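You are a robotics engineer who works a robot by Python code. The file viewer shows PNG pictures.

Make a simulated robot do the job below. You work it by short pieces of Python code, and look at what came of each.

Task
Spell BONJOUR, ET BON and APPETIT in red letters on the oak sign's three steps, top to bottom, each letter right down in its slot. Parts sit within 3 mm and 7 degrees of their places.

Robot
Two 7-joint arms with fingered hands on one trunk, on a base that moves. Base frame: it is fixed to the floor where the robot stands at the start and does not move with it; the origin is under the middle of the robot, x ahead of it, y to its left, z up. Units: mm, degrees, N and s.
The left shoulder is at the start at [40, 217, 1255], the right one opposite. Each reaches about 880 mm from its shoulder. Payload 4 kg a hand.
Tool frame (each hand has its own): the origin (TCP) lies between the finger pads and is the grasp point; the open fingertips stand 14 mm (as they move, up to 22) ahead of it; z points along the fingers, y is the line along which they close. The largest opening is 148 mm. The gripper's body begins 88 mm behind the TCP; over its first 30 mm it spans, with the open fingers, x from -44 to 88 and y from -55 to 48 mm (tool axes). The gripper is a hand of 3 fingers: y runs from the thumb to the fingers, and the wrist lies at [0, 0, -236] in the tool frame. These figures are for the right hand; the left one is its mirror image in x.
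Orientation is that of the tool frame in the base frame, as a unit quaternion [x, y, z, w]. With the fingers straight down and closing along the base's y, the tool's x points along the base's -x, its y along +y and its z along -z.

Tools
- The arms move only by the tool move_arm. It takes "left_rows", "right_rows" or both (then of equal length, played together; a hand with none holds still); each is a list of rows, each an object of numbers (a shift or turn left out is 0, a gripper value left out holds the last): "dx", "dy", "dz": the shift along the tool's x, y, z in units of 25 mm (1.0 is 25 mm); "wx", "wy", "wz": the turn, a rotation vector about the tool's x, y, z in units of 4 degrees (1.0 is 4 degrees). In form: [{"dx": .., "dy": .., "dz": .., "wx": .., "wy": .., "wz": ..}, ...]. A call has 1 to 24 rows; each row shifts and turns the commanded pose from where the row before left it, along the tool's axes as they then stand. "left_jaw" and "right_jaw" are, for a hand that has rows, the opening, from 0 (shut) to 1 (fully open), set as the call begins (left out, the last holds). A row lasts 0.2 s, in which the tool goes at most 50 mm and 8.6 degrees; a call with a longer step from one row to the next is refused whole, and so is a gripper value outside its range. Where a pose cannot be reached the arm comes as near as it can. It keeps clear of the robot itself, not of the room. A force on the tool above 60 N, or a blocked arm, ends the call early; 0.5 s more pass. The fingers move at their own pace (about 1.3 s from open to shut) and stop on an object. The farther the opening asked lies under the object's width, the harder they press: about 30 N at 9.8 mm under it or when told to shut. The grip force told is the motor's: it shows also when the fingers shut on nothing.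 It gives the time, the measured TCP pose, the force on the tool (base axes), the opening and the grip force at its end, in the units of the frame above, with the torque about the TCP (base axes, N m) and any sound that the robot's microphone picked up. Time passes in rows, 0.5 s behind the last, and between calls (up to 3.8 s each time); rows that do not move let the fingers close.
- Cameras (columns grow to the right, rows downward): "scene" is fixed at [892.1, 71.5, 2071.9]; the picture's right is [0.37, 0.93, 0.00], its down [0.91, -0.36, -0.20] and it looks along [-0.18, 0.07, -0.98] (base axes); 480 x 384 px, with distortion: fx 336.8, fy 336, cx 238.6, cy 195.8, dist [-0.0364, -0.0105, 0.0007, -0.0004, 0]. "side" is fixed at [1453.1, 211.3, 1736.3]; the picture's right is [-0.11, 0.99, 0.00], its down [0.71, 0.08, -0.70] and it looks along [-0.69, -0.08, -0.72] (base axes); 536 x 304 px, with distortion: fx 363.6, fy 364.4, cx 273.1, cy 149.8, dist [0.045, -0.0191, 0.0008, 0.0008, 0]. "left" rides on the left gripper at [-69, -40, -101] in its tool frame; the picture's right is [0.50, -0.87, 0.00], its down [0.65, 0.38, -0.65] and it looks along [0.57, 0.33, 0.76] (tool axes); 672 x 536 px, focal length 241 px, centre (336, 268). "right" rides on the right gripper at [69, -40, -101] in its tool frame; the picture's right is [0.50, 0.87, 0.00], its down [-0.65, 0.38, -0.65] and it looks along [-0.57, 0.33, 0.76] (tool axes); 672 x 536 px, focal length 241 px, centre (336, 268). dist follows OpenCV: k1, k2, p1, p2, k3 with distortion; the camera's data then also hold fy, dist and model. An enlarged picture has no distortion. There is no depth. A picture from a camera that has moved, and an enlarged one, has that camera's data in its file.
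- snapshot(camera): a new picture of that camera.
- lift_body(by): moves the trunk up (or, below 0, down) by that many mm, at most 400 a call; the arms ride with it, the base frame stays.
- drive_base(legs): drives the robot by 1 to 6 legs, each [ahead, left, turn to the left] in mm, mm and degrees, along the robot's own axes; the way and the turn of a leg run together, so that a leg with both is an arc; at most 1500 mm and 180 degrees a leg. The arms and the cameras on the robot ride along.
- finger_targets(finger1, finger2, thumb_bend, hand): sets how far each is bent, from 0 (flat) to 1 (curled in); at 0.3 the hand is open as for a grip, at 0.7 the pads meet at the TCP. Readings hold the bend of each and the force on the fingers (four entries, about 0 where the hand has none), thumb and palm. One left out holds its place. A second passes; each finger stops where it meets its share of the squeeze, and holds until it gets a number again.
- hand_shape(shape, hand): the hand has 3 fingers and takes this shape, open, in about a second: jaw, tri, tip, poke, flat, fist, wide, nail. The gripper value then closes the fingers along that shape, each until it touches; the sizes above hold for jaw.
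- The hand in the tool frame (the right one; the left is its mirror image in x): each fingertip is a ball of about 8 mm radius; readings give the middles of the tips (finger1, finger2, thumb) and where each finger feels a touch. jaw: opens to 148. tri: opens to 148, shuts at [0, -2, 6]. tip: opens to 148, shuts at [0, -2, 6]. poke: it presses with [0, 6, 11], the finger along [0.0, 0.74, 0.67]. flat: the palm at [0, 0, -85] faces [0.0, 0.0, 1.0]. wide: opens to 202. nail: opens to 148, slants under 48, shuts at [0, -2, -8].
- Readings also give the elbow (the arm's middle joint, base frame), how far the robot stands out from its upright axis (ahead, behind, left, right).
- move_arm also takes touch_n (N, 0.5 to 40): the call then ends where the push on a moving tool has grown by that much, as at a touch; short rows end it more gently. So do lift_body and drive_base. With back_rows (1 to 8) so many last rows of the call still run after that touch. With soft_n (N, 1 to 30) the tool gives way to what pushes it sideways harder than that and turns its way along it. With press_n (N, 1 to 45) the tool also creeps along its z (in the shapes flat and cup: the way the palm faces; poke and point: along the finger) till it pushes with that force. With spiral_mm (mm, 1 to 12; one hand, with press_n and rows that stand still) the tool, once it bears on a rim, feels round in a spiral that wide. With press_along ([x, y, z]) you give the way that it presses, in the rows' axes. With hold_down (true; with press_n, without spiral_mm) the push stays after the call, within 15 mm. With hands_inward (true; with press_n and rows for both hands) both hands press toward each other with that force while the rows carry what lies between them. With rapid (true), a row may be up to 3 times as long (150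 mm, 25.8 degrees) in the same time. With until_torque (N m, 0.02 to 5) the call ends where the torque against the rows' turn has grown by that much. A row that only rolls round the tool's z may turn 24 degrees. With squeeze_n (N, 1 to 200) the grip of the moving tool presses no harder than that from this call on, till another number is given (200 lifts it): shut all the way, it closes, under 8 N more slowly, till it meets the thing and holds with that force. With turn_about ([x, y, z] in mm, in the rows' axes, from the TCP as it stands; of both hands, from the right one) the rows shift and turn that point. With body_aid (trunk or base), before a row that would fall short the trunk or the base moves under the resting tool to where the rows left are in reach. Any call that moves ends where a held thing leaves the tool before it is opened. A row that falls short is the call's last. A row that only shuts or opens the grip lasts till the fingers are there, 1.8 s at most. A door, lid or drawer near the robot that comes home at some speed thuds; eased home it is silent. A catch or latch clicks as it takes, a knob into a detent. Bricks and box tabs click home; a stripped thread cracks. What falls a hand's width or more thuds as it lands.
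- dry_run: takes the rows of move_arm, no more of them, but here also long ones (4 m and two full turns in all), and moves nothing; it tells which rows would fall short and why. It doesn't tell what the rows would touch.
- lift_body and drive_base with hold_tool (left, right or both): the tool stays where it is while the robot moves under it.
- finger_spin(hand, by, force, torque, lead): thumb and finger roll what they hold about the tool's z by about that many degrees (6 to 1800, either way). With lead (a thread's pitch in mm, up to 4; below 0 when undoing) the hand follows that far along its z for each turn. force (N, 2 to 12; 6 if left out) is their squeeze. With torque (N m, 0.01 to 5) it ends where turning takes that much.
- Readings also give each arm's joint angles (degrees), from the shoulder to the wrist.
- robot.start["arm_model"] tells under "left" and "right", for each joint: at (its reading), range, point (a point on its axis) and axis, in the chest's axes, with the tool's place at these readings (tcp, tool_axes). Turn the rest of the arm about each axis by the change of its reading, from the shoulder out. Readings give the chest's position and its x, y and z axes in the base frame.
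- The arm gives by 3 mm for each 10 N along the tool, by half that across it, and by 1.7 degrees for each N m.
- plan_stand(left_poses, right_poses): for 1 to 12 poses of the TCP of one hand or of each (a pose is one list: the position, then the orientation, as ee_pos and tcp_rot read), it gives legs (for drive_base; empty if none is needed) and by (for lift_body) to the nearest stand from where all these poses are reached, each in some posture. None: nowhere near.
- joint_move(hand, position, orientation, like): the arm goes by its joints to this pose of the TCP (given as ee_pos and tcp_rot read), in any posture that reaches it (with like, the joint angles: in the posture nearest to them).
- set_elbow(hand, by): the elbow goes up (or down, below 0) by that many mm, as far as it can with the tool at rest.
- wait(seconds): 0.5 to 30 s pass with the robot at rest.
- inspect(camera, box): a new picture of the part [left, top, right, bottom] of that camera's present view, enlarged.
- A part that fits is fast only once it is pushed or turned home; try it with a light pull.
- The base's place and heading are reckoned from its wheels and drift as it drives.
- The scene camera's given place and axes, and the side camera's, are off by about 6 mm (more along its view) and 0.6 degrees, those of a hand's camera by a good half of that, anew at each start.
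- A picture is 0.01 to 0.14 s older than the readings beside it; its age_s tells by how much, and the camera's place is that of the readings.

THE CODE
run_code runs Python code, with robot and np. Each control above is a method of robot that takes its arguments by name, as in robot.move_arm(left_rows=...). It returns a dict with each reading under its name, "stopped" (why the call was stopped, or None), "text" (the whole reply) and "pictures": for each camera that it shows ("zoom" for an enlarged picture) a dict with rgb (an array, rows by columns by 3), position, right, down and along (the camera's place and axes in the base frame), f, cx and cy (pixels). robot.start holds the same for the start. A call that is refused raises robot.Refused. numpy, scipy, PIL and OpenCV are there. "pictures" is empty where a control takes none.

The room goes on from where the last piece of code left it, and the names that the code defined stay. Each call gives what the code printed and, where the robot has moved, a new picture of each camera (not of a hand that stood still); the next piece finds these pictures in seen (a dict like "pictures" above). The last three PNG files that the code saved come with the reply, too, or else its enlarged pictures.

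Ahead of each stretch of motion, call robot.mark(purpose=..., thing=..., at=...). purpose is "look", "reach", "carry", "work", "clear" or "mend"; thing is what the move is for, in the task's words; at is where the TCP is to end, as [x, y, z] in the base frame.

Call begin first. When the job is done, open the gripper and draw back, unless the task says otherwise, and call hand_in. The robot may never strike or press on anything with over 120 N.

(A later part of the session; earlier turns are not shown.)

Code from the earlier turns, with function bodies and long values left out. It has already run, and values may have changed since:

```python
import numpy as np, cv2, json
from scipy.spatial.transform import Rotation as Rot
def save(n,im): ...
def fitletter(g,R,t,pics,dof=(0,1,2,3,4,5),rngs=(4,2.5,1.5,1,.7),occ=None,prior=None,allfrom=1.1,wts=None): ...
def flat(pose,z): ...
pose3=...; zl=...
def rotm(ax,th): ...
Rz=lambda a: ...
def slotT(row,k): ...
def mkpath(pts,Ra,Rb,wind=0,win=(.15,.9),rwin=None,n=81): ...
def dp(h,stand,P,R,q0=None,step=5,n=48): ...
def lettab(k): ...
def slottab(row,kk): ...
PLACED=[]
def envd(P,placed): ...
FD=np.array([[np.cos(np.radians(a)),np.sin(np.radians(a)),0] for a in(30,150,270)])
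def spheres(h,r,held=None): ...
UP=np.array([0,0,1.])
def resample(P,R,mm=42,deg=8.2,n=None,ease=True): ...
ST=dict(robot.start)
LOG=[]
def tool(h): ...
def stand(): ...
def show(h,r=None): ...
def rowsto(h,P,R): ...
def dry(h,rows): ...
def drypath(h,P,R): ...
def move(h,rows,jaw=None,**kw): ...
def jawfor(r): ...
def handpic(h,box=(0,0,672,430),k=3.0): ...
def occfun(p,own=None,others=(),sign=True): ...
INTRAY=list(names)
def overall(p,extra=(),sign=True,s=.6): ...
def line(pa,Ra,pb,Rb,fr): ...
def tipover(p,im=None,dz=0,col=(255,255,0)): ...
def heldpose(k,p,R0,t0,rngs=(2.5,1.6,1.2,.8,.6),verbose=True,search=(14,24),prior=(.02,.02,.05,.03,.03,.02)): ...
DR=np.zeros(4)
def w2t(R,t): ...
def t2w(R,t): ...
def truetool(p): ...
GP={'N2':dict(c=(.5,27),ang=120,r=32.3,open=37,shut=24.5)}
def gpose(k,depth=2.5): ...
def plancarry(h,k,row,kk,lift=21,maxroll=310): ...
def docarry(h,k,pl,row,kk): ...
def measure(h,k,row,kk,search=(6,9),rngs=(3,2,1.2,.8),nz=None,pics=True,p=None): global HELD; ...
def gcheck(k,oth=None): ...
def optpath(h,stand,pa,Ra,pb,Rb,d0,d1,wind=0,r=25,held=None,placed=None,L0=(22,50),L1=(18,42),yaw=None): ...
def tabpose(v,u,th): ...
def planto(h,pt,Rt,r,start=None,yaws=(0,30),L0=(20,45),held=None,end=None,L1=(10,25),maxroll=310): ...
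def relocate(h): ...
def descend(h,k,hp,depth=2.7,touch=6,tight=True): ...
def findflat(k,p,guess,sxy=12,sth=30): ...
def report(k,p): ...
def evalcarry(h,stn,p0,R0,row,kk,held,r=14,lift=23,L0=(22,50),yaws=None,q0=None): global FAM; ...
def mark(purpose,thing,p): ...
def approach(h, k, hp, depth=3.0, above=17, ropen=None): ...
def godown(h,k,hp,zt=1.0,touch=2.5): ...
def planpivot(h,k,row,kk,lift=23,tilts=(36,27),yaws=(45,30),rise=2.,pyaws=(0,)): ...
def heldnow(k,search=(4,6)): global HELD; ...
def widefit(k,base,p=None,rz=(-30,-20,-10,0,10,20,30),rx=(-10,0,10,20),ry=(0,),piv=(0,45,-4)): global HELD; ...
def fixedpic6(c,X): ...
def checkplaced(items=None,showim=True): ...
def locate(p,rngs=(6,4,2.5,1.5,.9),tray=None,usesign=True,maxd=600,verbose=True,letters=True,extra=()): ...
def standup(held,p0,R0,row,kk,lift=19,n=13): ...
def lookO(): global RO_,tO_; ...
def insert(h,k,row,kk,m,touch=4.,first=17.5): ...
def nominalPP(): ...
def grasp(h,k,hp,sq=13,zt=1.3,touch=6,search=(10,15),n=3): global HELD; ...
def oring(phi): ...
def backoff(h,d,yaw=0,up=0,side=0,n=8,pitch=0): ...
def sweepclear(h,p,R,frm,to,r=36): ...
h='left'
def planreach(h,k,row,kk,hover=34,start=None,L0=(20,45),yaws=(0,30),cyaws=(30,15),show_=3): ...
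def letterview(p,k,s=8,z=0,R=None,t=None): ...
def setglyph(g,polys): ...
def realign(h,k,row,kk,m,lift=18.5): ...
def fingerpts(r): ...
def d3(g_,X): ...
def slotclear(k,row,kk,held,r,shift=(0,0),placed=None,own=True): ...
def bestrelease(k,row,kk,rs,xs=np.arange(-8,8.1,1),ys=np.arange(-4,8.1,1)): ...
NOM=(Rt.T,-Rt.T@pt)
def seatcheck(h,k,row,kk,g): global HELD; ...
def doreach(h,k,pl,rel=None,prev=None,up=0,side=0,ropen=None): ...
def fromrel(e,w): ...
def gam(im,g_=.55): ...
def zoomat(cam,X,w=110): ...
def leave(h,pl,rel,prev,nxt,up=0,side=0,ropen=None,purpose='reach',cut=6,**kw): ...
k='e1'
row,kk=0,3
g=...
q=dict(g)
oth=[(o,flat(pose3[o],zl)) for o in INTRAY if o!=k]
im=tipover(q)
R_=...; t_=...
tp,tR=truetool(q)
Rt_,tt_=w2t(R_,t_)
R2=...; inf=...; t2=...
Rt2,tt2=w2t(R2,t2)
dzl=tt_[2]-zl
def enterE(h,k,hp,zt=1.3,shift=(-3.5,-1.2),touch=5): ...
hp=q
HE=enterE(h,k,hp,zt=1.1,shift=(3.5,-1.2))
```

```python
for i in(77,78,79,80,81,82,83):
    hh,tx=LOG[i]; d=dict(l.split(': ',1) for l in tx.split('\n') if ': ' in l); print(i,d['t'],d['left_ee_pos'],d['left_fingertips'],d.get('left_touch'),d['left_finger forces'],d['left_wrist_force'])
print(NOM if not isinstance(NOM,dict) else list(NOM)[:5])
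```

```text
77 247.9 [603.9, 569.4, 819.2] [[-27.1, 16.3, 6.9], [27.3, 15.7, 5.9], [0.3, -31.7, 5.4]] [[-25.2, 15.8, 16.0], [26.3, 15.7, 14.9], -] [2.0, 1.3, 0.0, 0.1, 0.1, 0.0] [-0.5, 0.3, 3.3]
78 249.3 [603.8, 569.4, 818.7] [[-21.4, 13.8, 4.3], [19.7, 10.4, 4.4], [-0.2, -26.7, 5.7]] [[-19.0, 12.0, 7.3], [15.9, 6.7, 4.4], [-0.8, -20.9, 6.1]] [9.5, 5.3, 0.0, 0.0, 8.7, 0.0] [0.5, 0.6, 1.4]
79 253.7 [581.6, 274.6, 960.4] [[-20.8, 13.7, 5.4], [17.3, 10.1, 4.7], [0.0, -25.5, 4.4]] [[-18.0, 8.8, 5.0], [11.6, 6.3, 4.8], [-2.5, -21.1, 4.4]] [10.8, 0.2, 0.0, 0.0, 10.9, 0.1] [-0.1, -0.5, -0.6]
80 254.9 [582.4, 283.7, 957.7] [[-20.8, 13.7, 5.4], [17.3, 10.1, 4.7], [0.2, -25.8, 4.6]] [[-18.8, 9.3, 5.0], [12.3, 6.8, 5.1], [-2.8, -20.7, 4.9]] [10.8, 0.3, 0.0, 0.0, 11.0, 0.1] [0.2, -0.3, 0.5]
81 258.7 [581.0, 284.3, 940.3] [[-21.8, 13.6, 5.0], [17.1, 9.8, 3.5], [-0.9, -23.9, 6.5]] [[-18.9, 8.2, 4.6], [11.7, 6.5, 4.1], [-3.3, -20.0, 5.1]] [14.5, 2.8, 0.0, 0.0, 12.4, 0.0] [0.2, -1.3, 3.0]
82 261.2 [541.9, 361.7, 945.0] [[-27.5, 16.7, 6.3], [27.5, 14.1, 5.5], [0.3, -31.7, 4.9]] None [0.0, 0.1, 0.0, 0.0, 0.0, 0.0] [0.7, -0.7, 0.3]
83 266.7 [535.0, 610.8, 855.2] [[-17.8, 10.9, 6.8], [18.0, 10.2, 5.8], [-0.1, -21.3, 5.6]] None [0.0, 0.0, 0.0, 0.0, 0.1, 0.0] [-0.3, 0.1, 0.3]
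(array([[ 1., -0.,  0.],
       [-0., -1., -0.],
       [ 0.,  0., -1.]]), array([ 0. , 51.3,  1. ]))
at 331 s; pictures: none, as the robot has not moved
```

```python
Ra,ta=lettab(k); p0,R0=tool(h); sh=Ra@[3.2,-.2,0]+[0,0,.6]; mark('work','letter E',p0+sh)
r=move(h,rowsto(h,np.array([p0+sh*.6,p0+sh]),[R0]*2)); print(((tool(h)[0]-p0)@Ra).round(1),ST['left_finger forces'])
GP[k]['shut']=21.; r=move(h,[{}]*4,jaw=jawfor(21.),squeeze_n=14); show(h,r)
def heldE(k,H0,search=(8,24)):
    g=handpic(h,(200,110,490,365),4); g['dr']=DR.copy(); Rl,tl,im=heldpose(k,g,*H0,search=search,prior=(.03,.03,.3,.25,.25,.03)); save('b',im)
    print('tcp',(-Rl.T@tl).round(1),'dirs',np.degrees(np.arctan2((FD@Rl)[:,0],(FD@Rl)[:,1])).round()); return Rl,tl
HELD=heldE(k,(HE[0],HE[1]-HE[0]@[3.2,0,.6]))
```

```text
[ 3.2  0.5 -0.5] [1.7, 0.0, 0.0, 0.0, 0.0, 0.0]
left t 333.0 stop None p [219.1 254.5 818.5] z [ 0. -0. -1.] F [-1.4, 0.0, 0.1] gap 37.8 grip 14.2 ff [7.0, 11.4, 0.0, 0.0, 12.7, 0.0] 
   tips [[-16.9, 10.0, 3.5], [18.8, 13.0, 3.8], [0.0, -26.5, 5.6]] r [19.6 22.9 26.5] q [  56.   45.  -31.   37.   85. -109.  -27.] elb [ -49.  346. 1076.]
    left_mean force : [-0.34, -0.1, 0.52]
    left_touch : [[-11.6, 7.9, 3.5], [16.5, 9.2, 3.8], [1.6, -20.9, 4.5]]
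    right_mean force : [0.2, -0.14, -0.05]
    left joints allow a turn about the tool's z of : [140.0, -200.0]
held n [257] med 0.16 tips in letter [[4.6, 68.0, -5.2], [-14.8, 38.0, -5.5], [28.9, 35.9, -6.1]] sdf [8.  2.9 8.9] turn [0.6 1.7 6.2]
tcp [ 5.4 48.5 -1.3] dirs [-122.   -2.  118.]
at 333 s; pictures: scene, left, side, b.png
```

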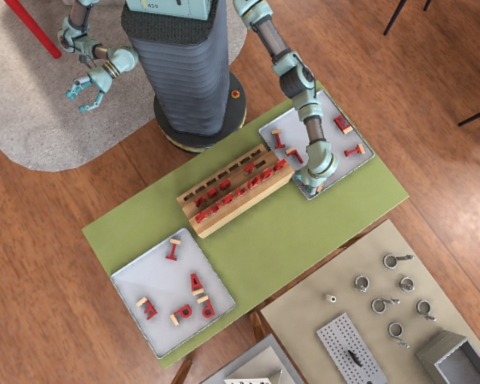

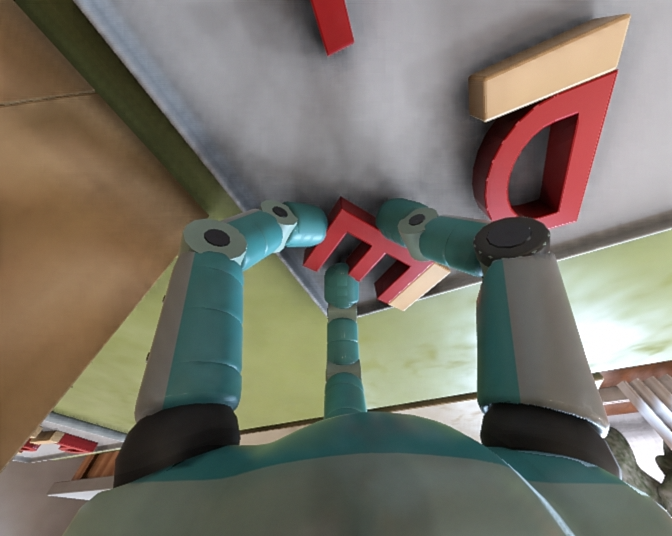

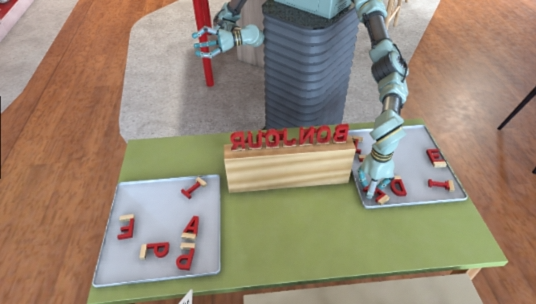

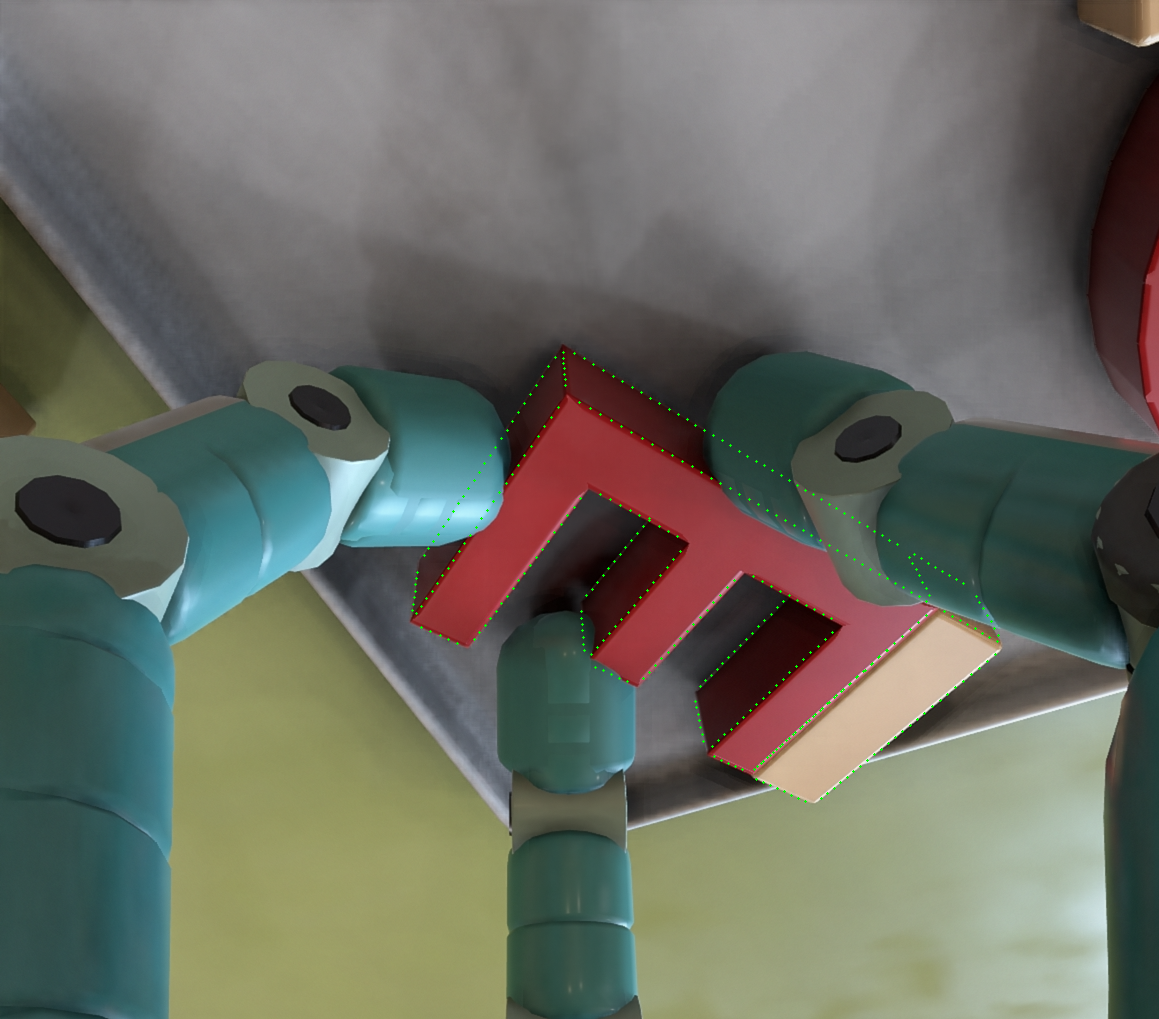

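```python
mark('work','letter E',tool(h)[0]); r=move(h,[{}]*6,jaw=jawfor(9.),squeeze_n=15); show(h,r)
HELD=heldE(k,HELD,search=(12,20))
```

```text
left t 334.4 stop None p [219.  254.3 818.6] z [ 0. -0. -1.] F [-0.6, -1.4, 0.4] gap 37.0 grip 15.1 ff [5.8, 13.8, 0.0, 0.1, 15.5, 0.1] 
   tips [[-16.5, 10.3, 3.9], [19.5, 12.4, 3.8], [0.0, -26.5, 5.6]] r [19.5 23.1 26.5] q [  56.   45.  -31.   38.   85. -109.  -27.] elb [ -49.  346. 1076.]
    left_mean force : [-1.21, -0.49, 0.65]
    left_touch : [[-12.9, 7.4, 3.9], [17.4, 7.3, 4.1], [2.3, -21.6, 3.7]]
    right_mean force : [-0.1, -0.07, 0.12]
    left joints allow a turn about the tool's z of : [140.0, -200.0]
held n [255] med 0.12 tips in letter [[4.3, 68.7, -5.1], [-15.2, 38.4, -5.1], [28.3, 36.3, -5.8]] sdf [8.7 3.5 8.3] turn [-0.2 -0.1  1.3]
tcp [ 5.1 49.4 -0.9] dirs [-121.   -1.  119.]
at 334 s; pictures: scene, side, b.png
```

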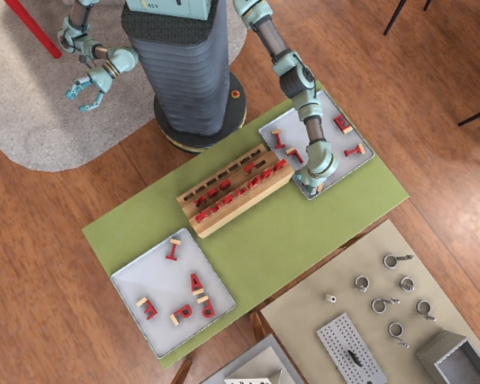

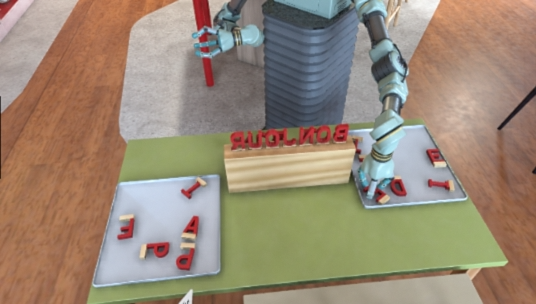

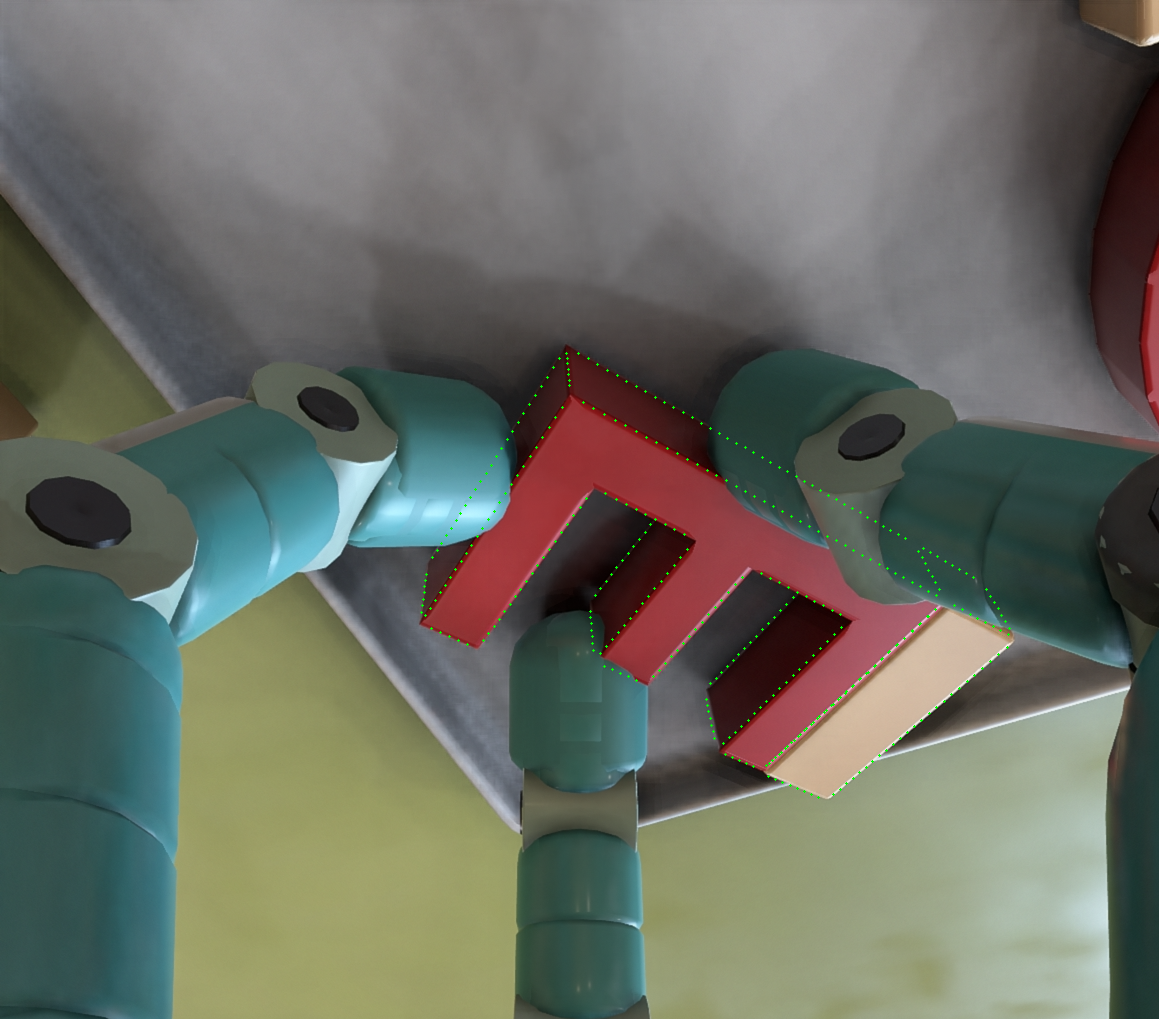

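```python
p0,R0=tool(h); mark('carry','letter E',p0+[0,0,14]); r=move(h,rowsto(h,np.array([p0+[-.5,0,3],p0+[-1.5,0,8],p0+[-2,0,13],p0+[-2,0,14]]),[R0]*4)); show(h,r)
HELD=heldE(k,HELD,search=(12,20))
```

```text
left t 335.6 stop None p [219.3 255.4 832.3] z [ 0. -0. -1.] F [-0.5, 0.0, -0.7] gap 36.8 grip 14.8 ff [4.0, 14.1, 0.0, 0.0, 15.7, 0.1] 
   tips [[-15.9, 9.4, 4.3], [21.1, 9.6, 4.8], [0.5, -27.1, 5.9]] r [18.5 23.2 27.1] q [  56.   47.  -31.   42.   88. -112.  -24.] elb [ -47.  353. 1075.]
    left_touch : [[-11.3, 5.0, 3.8], [19.1, 6.1, 4.9], [3.5, -21.8, 4.9]]
    left joints allow a turn about the tool's z of : [140.0, -190.0]
held n [219] med 0.05 tips in letter [[6.6, 67.1, -1.4], [-13.5, 36.0, -2.4], [28.6, 33.7, -3.0]] sdf [7.1 0.6 8.6] turn [-1.4 -0.7  3.1]
tcp [ 5.9 48.6  2.8] dirs [-117.    3.  123.]
at 336 s; pictures: scene, left, side, b.png
```

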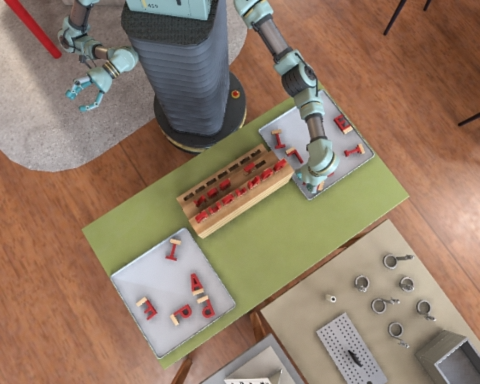

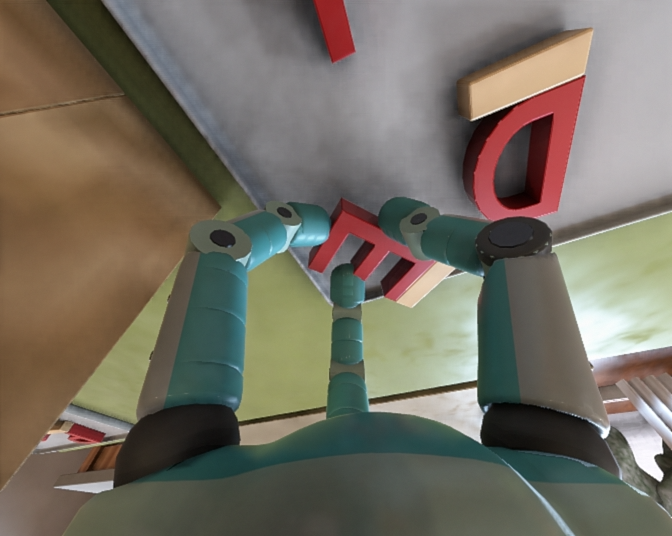

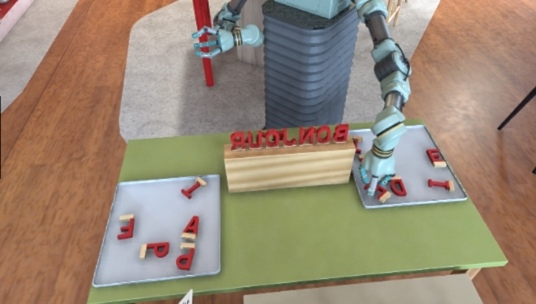

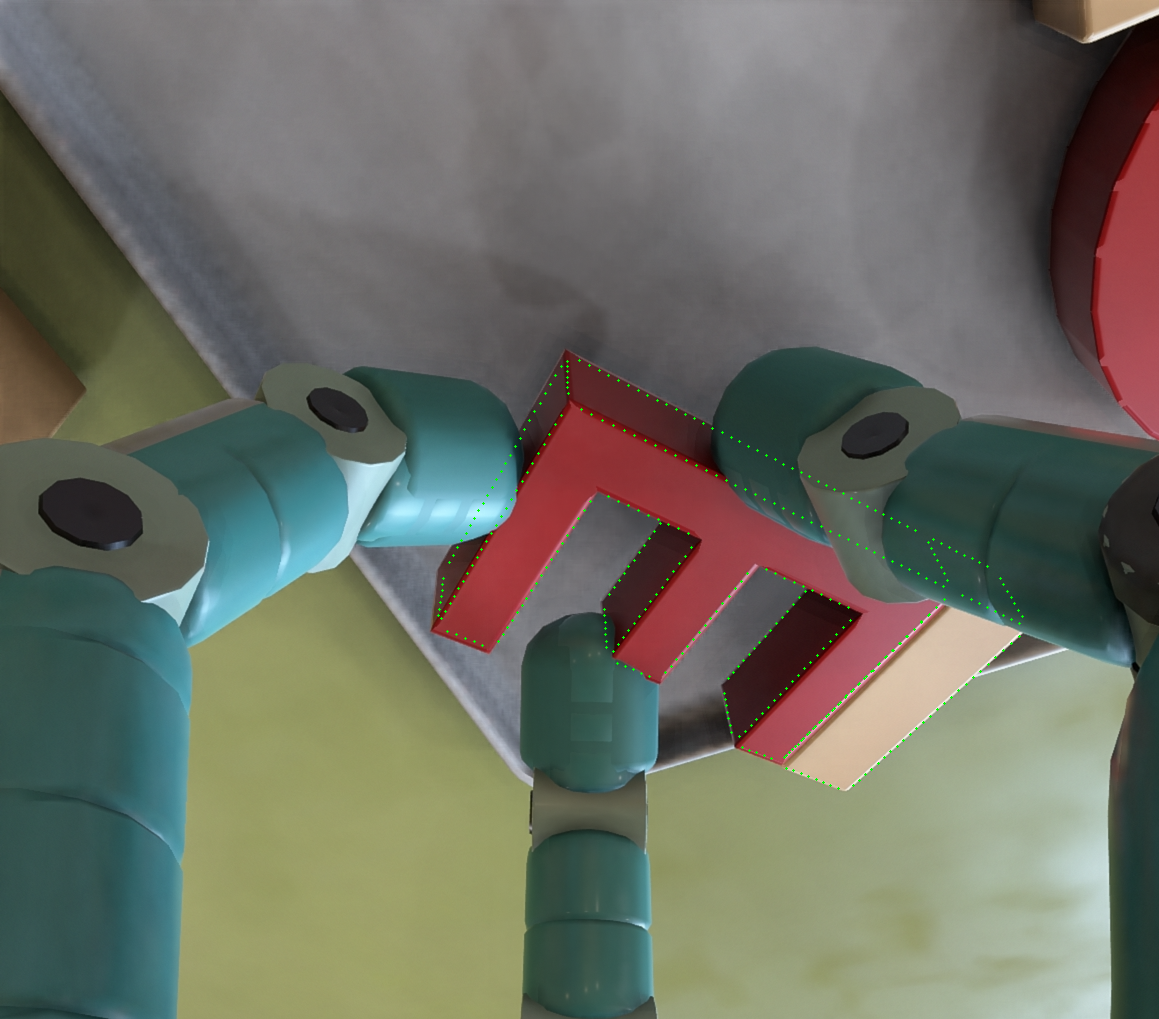

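```python
Hs=(HELD[0],HELD[1]+HELD[0]@[0,0,2.0]); HELD=Hs; print((-HELD[0].T@HELD[1]).round(1))
pl=plancarry(h,k,row,kk,lift=25)
if pl is not None:
    r=docarry(h,k,pl,row,kk)
    if not r['stopped']: g,m=measure(h,k,row,kk,rngs=(4,3,2,1.2,.8))
```

```text
[ 5.9 48.6  0.8]
carry roll 217 len 485 m 13 jump 12 viol 8 [  19.   43.  -63.  118.   -3. -135. -159.] dry: None
rows 33 err [-1.6  0.1  0.7] [-0.04  0.14 -0.03]
left t 344.1 stop None p [ 11.8 147.2 905. ] z [ 1.   -0.01  0.01] F [0.4, 0.7, 0.0] gap 36.9 grip 10.6 ff [0.9, 12.3, 0.1, 0.0, 12.1, 0.1] 
   tips [[-16.8, 10.5, 3.3], [21.4, 11.7, 4.5], [0.1, -25.4, 4.6]] r [19.8 24.4 25.4] q [  28.   45.  -75.  119.   13. -151. -142.] elb [-128.  405.  962.]
    left_touch : [[-10.2, 5.7, 3.8], [18.4, 8.6, 5.6], [2.6, -21.0, 4.8]]
    left joints allow a turn about the tool's z of : [40.0, -360.0]
locate [-1.8   0.28 -0.49 -0.05  0.08  0.06] med 0.134 [('I', 203), ('L', 31), ('E2', 296), ('T3', 80), ('B2', 130), ('O3', 126), ('T2', 95)] 278
held n [206] med 0.07 tips in letter [[5.0, 70.4, -1.9], [-16.4, 38.7, -2.9], [26.4, 37.0, -3.0]] sdf [10.4  4.5  6.4] turn [ 0.8 -0.6 -0.3]
hand cam (array([-0.83,  0.08, 25.28]), array([ 0.24, -0.55, -0.64]))
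joint    (array([-0.96,  0.02, 25.33]), array([ 0.2 , -0.5 , -0.63])) [208, 118, 47] 0.09
joint    (array([-0.95,  0.04, 25.34]), array([ 0.21, -0.51, -0.57])) [206, 118, 47] 0.09
at 344 s; pictures: scene, left, side, a.png, b.png
```

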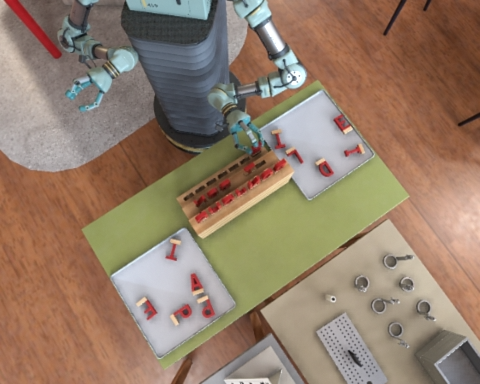

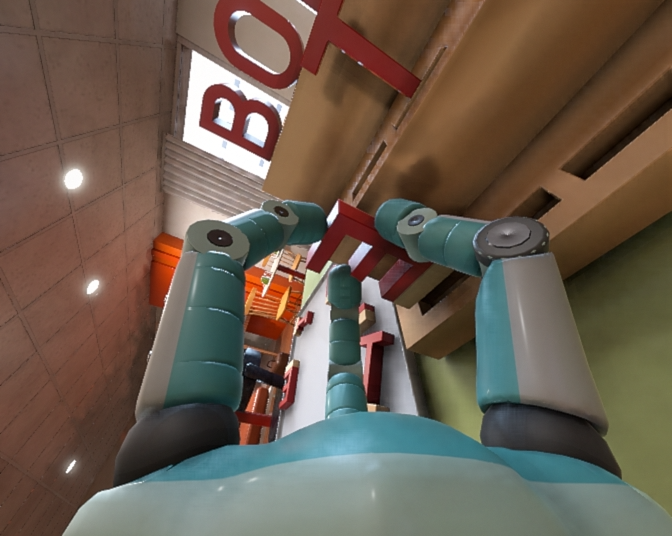

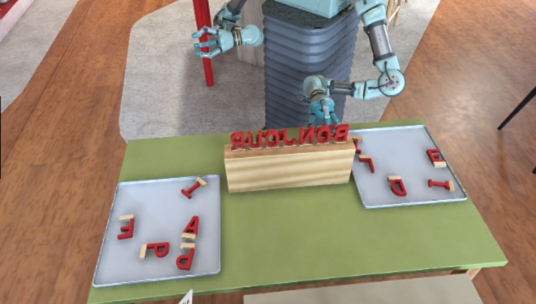

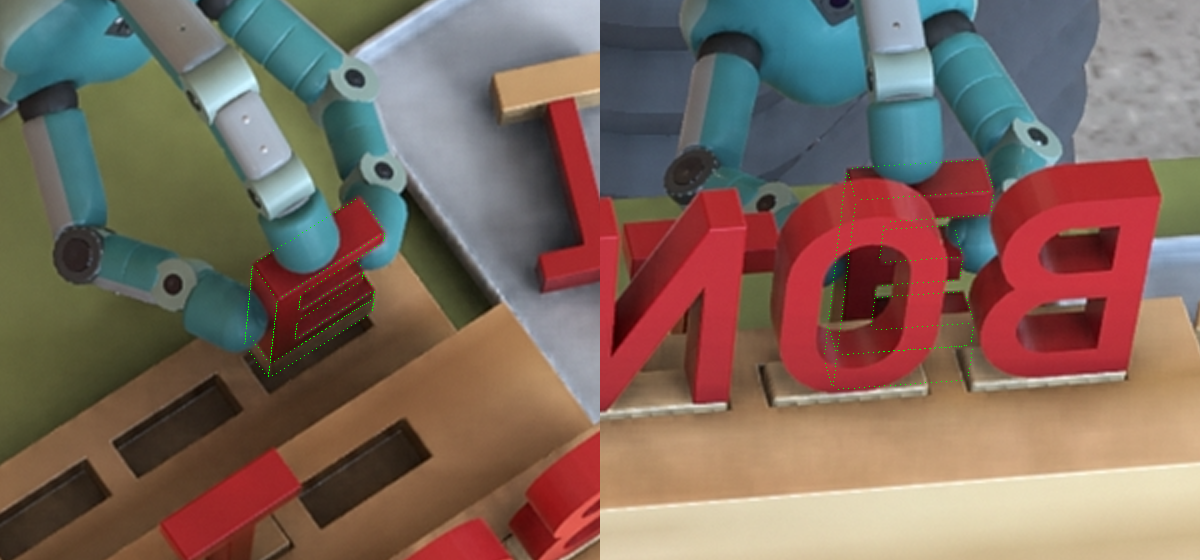

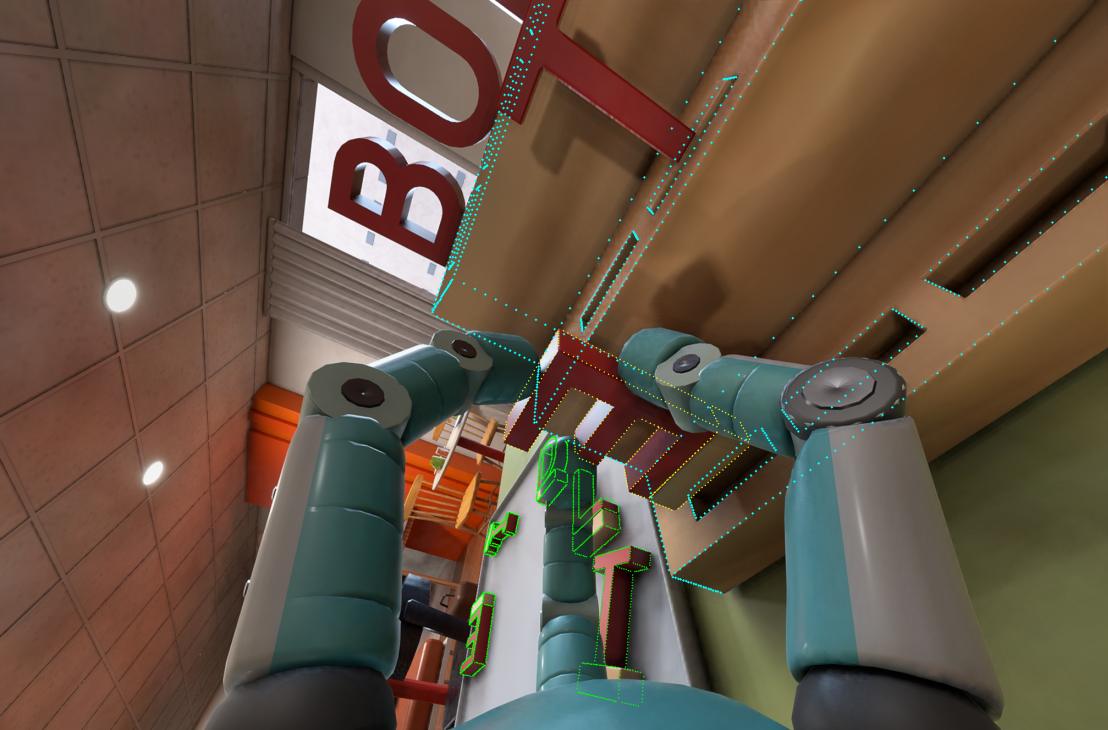

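```python
r=insert(h,k,row,kk,m)
g=handpic(h,(0,0,672,536),3); g['dr']=DR.copy(); locate(g,(4,3,2,1.2,.8)); m=seatcheck(h,k,row,kk,g); save('b',overall(g,[(k[0],)+t2w(*m)],s=.55)[:730])
```

```text
left t 348.0 stop stopped in row 15 (left hand): the force on the tool changed by as much as was asked; the commanded pose now lies on the row's line, as far along as the tool got p [ 15.  147.  881.4] z [ 1.   -0.    0.01] F [-0.4, -0.6, 2.2] gap 36.9 grip 15.1 ff [3.8, 14.8, 0.1, 0.0, 15.0, 0.0] 
   tips [[-16.8, 10.5, 3.3], [21.0, 12.4, 5.2], [0.1, -25.4, 4.6]] r [19.8 24.4 25.4] q [  27.   44.  -76.  114.   11. -148. -140.] elb [-133.  400.  955.]
    left_touch : [[-11.6, 5.6, 4.0], [18.7, 9.2, 5.3], [3.5, -19.9, 5.4]]
    left joints allow a turn about the tool's z of : [50.0, -360.0]
    stopped in row 15 (left hand) : the force on the tool changed by as much as was asked; the commanded pose now lies on the row's line, as far along as the tool got
left to seat [ 1.5 -0.4 -0.4]
locate [-0.71 -0.41  1.08 -0.    0.   -0.05] med 0.132 [('I', 215), ('D', 104), ('E2', 290), ('B2', 104), ('O3', 75), ('T2', 85)] 298
seat [0.6 0.1 2.3] [ 0.1 -0.5 -0. ] [167, 78, 24] 0.12 tcp in letter [ 5.4 49.  -1.8]
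at 348 s; pictures: scene, left, side, a.png, b.png
```

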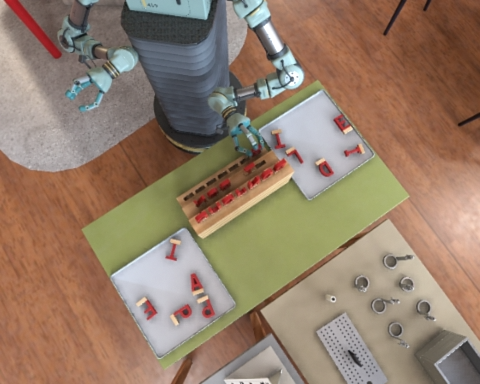

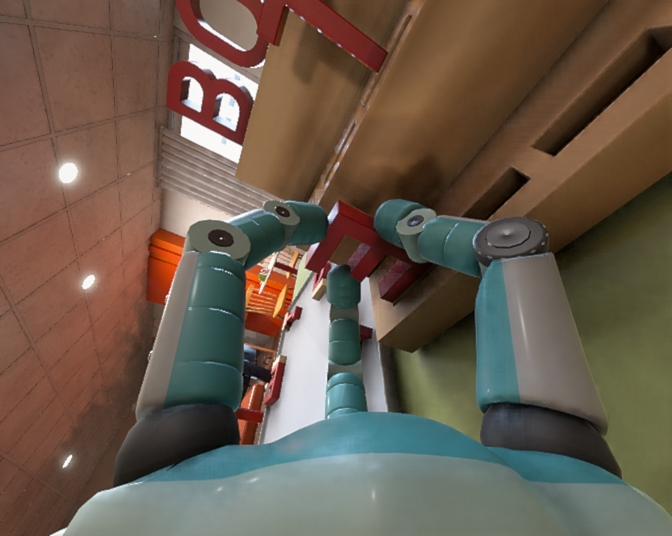

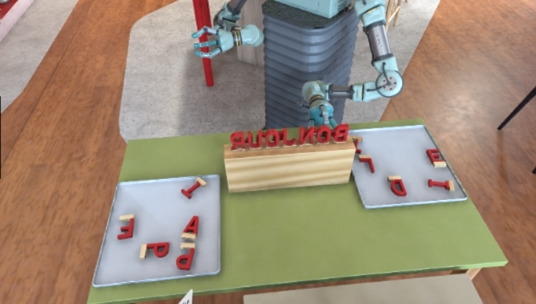

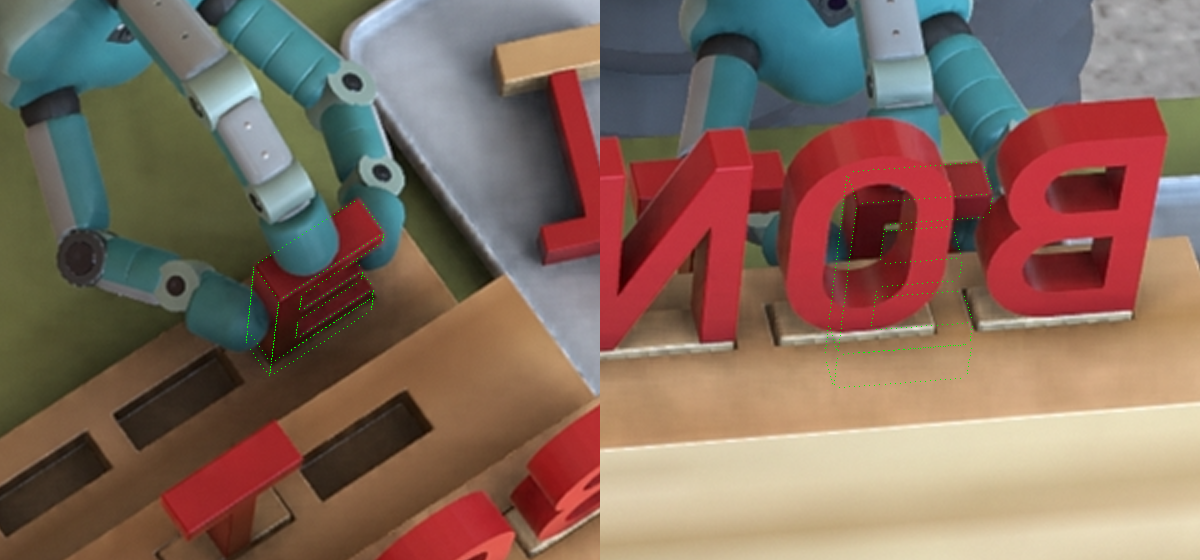

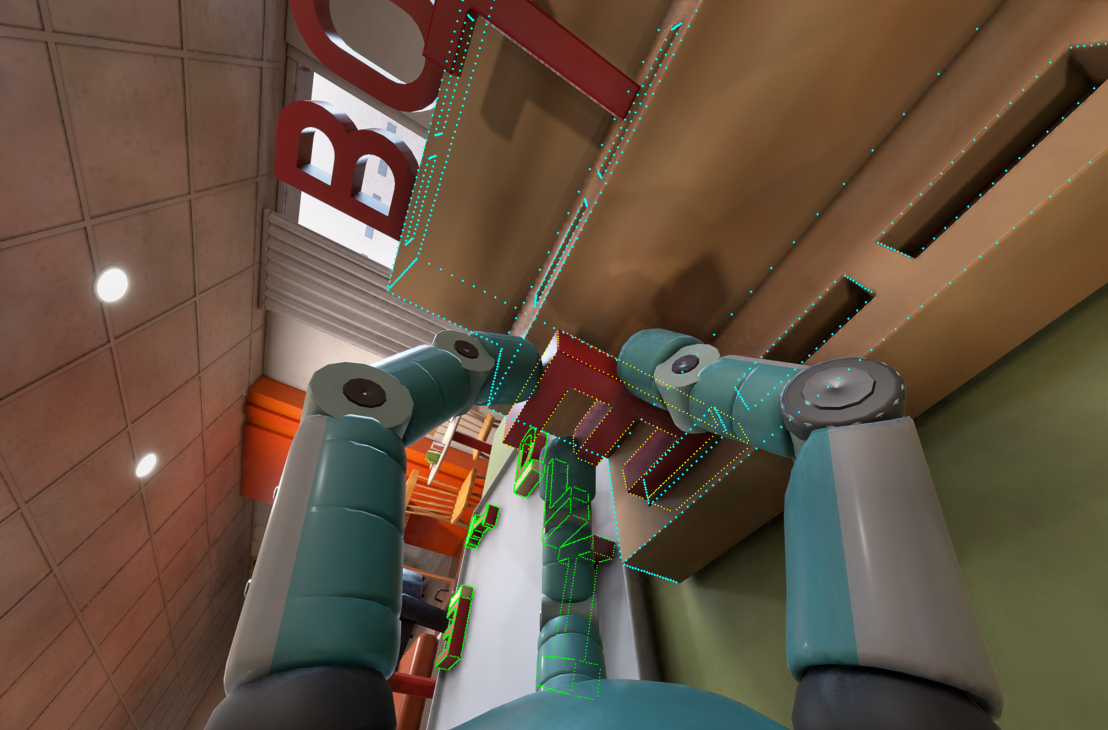

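```python
print({a:b.round(1).tolist() for a,b in slotclear(k,row,kk,HELD,31.,(0,0)).items()})
PLACED.append(('e1',0,3)); nominalPP()
Rv=np.array([[0,-1,0],[-1,0,0],[0,0,-1.]]); pv=slotT(0,3)+[-5.3,0,2+55.5+6]; Rv2=Rz(180)@Rv; pv2=slotT(1,2.5)+[5.3,0,2+55.5+6]
Rb,tb=slottab(0,3); heldv=((pv-tb-[0,0,2])@Rb,Rb.T@Rv)
stn=stand(); q0=np.array(ST[h+'_joint angles']); p0,R0=tool(h); phv=pv+[0,0,30]; r1=mkpath([p0,phv],R0,Rv,0,n=2)[2]; CH=[]
PL2=[x for x in PLACED if x[0]!='e1']
cs=[optpath(h,stn,pv,Rv,pv2+[0,0,22],Rv2@Rz(0.01*s),UP,UP,w,r=17,held=heldv,placed=PL2,L0=(22,45),L1=(5,12),yaw=0) for w,s in((0,1),(0,-1))]; print([round(c['roll']) for c in cs],[round(c['viol']) for c in cs])
for w in(-1,0,1):
    if abs(r1+360*w)>300: continue
    for yw in(0,20):
        pl=optpath(h,stn,p0,R0,phv,Rv,np.array([-1,0,0.]),UP,w,r=30,L0=(20,38),L1=(6,14),yaw=yw); d=dp(h,stn,pl['P'],pl['R'],q0=q0,step=10)
        if d is None: continue
        for c in cs:
            d2=dp(h,stn,c['P'],c['R'],q0=d['q'][-1],step=10)
            if d2: print('yaw',yw,'roll',round(pl['roll']),'len',round(pl['len']),'viol',round(pl['viol']),round(d['cost']),round(d['m']),round(d['jump']),d['q'][-1].round(),'| turn',round(c['roll']),round(d2['cost']),round(d2['m']),round(d2['jump']),d2['q'][-1].round()); CH.append((d['cost']+d2['cost']+2*abs(pl['roll']),pl,c))
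CH.sort(key=lambda x:x[0]); _,pl,c=CH[0]; a=resample(pl['P'],pl['R'],n=12,ease=False); b=resample(c['P'],c['R'],n=12,ease=False)
print(round(pl['roll']),round(c['roll']),drypath(h,pl['P'],pl['R']),dry(h,rowsto(h,np.vstack([a[0],b[0]]),np.concatenate([a[1],b[1]])))); print(pl['P'][::20].round())
```

```text
{'own': [0.4, 11.7, 3.4], 'step': [18.2, 73.7, 15.5]}
[-180, 180] [5, 5]
yaw 0 roll -122 len 188 viol 6 12469 2 62 [  65.   62.  -64.  105.  120. -118.  -57.] | turn -180 849 33 12 [  79.   55.  -71.   85.  126. -124.  114.]
yaw 0 roll -122 len 188 viol 6 12469 2 62 [  65.   62.  -64.  105.  120. -118.  -57.] | turn 180 37174 5 332 [  79.   55.  -71.   85.  126. -124.  114.]
yaw 20 roll -122 len 260 viol 6 3004 16 10 [  56.   59.  -51.  105.  122. -129.  -52.] | turn -180 887 28 12 [  72.   54.  -59.   85.  127. -133.  119.]
yaw 20 roll -122 len 260 viol 6 3004 16 10 [  56.   59.  -51.  105.  122. -129.  -52.] | turn 180 36935 5 332 [  79.   55.  -71.   85.  126. -124.  114.]
yaw 0 roll 238 len 191 viol 6 43253 0 301 [  56.   59.  -51.  105.  122. -129.  -52.] | turn -180 887 28 12 [  72.   54.  -59.   85.  127. -133.  119.]
yaw 0 roll 238 len 191 viol 6 43253 0 301 [  56.   59.  -51.  105.  122. -129.  -52.] | turn 180 36935 5 332 [  79.   55.  -71.   85.  126. -124.  114.]
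yaw 20 roll 238 len 261 viol 5 35294 4 302 [  49.   55.  -40.  105.  126. -140.  -47.] | turn -180 1225 28 12 [  72.   54.  -59.   85.  127. -133.  119.]
yaw 20 roll 238 len 261 viol 5 35294 4 302 [  49.   55.  -40.  105.  126. -140.  -47.] | turn 180 37273 5 332 [  79.   55.  -71.   85.  126. -124.  114.]
-122 -180 None None
[[ 15. 147. 881.]
 [ -7. 145. 882.]
 [-17. 131. 889.]
 [-18.  97. 903.]
 [-12.  63. 918.]
 [ -2.  47. 925.]
 [  6.  51. 928.]
 [ 10.  70. 933.]
 [ 10.  97. 938.]
 [ 12. 124. 939.]
 [ 15. 144. 937.]
 [ 16. 152. 932.]
 [ 16. 153. 924.]]
at 348 s; pictures: scene, side
```

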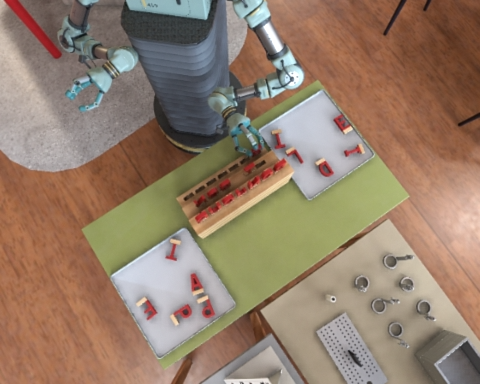

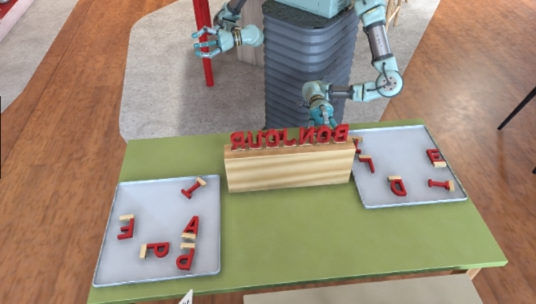

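```python
def arcpath(h,p0,R0,C,R1,yaw,win=(.12,.92),w=0,n=121):
    t=np.linspace(0,1,n); C=np.array(C,float); from math import comb; m_=len(C)-1; B=np.stack([comb(m_,i)*t**i*(1-t)**(m_-i) for i in range(m_+1)],1); P=B@C
    ax=np.cross(R0[:,2],R1[:,2]); an=np.arctan2(np.linalg.norm(ax),R0[:,2]@R1[:,2]); ax=ax/max(1e-9,np.linalg.norm(ax)); M=(rotm(ax,an)@R0).T@R1; roll=np.arctan2(M[1,0],M[0,0])+2*np.pi*w
    a=np.clip((t-win[0])/(win[1]-win[0]),0,1); a=.5*a+.5*(3*a**2-2*a**3); ez=np.array([0,0,1.]); yb=np.sin(np.pi*a)*np.radians(yaw)*(1 if h=='right' else -1)
    return dict(P=P,R=rotm(ez,yb)@rotm(ax,an*a)@R0@rotm(ez,roll*a),roll=np.degrees(roll))
SPh,SRh=spheres(h,31); CH=[]
for yw in(0,10,20,30):
    for du in(0,-25):
        for bk in(40,25):
            pl=arcpath(h,p0,R0,[p0,p0+[-38,0,0],p0+[-bk-12,du,25],phv+[-bk,du,16],phv+[0,0,18],phv],Rv,yw,win=(.15,.95)); d=dp(h,stn,pl['P'],pl['R'],q0=q0,step=5)
            X=pl['P'][:,None]+np.einsum('nij,kj->nki',pl['R'],SPh); cl=(envd(X,PLACED)-SRh).min(1)
            if d: print(yw,du,bk,round(d['cost']),round(d['m']),round(d['jump']),'clear',cl[::10].round()); CH.append((d['cost']+10*abs(du),pl,yw,du,bk))
CH.sort(key=lambda x:x[0]); print(CH[0][2:],drypath(h,CH[0][1]['P'],CH[0][1]['R']))
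```

```text
0 0 40 12636 0 55 clear [-9. -7.  4. 13. 21. 24. 27. 28. 27. 26. 25. 20. 13.]
0 0 25 9938 4 53 clear [-9. -8.  1.  8. 14. 18. 23. 26. 25. 25. 24. 19. 13.]
0 -25 40 13790 6 69 clear [-9. -7.  4. 13. 22. 29. 30. 27. 26. 25. 24. 20. 13.]
0 -25 25 10088 2 53 clear [-9. -8.  1.  8. 14. 20. 24. 26. 24. 23. 23. 19. 13.]
10 0 40 5303 8 11 clear [-9. -7.  3. 12. 20. 27. 29. 26. 25. 25. 25. 20. 13.]
10 0 25 4743 9 11 clear [-9. -8.  1.  7. 12. 18. 23. 26. 24. 24. 24. 19. 13.]
10 -25 40 4975 10 11 clear [-9. -7.  3. 12. 20. 27. 29. 26. 24. 24. 24. 20. 13.]
10 -25 25 4311 11 11 clear [-9. -8.  1.  7. 12. 18. 23. 25. 23. 23. 23. 19. 13.]
20 0 40 5991 6 11 clear [-9. -7.  3. 11. 18. 25. 28. 26. 24. 24. 24. 20. 13.]
20 0 25 5383 8 10 clear [-9. -8.  0.  6. 10. 16. 22. 25. 24. 23. 23. 19. 13.]
20 -25 40 5405 8 11 clear [-9. -7.  3. 11. 18. 25. 28. 26. 24. 23. 23. 20. 13.]
20 -25 25 4899 9 11 clear [-9. -8.  0.  6. 10. 16. 22. 25. 23. 22. 22. 19. 13.]
30 0 25 6072 8 12 clear [-9. -8.  0.  5.  9. 14. 20. 25. 24. 23. 23. 19. 13.]
30 -25 40 6087 7 12 clear [-9. -7.  3. 10. 16. 23. 28. 25. 23. 22. 23. 20. 13.]
30 -25 25 5510 9 11 clear [-9. -8.  0.  5.  9. 14. 20. 25. 23. 22. 22. 19. 13.]
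(10, -25, 25) None
at 348 s; pictures: scene, side
```

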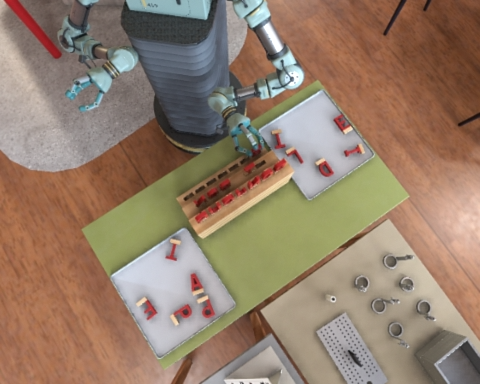

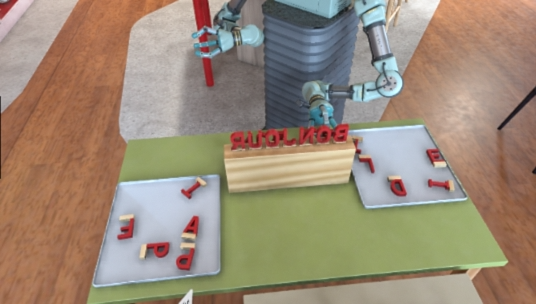

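```python
pl=[c for c in CH if c[2:]==(10,-25,40)][0][1]; print(drypath(h,pl['P'],pl['R']))
r=leave(h,pl,33,'E','E',ropen=26,purpose='mend')
g=handpic(h,(0,0,672,536),3); g['dr']=DR.copy(); locate(g,(4,3,2,1.2,.8)); m=seatcheck(h,k,row,kk,g); save('b',overall(g,[(k[0],)+t2w(*m)],s=.55)[:730])
tp,tR=truetool(g); p0,R0=tool(h); print('true-read',(tp-p0).round(2),np.degrees(Rot.from_matrix(tR@R0.T).as_rotvec()).round(2)); print('tips',((g['tips']-HELD[1])@HELD[0]).round(1))
```

```text
None
left t 355.1 stop None p [ 15.9 153.7 922.5] z [-0.01  0.01 -1.  ] F [0.3, 0.4, 0.5] gap 36.7 grip 0.0 ff [0.1, 0.0, 0.0, 0.0, 0.1, 0.0] 
   tips [[-22.8, 12.6, 4.8], [22.0, 12.8, 5.5], [0.1, -25.8, 6.3]] r [26.  25.5 25.8] q [  54.   58.  -47.  106.  124. -134.  -49.] elb [ -54.  417. 1097.]
    left joints allow a turn about the tool's z of : [140.0, -230.0]
24 rows err [ 0.2  0.7 -1.7]
locate [-1.73 -4.21 -0.94 -0.1   0.04  0.08] med 0.076 [('T3', 159), ('e1', 115)] 577
seat [-1.6 -0.3  2.2] [-0.3  1.2  0.3] [35, 49, 9] 0.06 tcp in letter [-4.5 87.7 -1.4]
true-read [ 0.39  3.97 -1.88] [-0.12 -0.02 -0.04]
tips [[-27.4  82.9  11. ]
 [ 17.4  81.8  11.4]
 [ -4.3  81.7 -27.3]]
at 355 s; pictures: scene, left, side, a.png, b.png
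```

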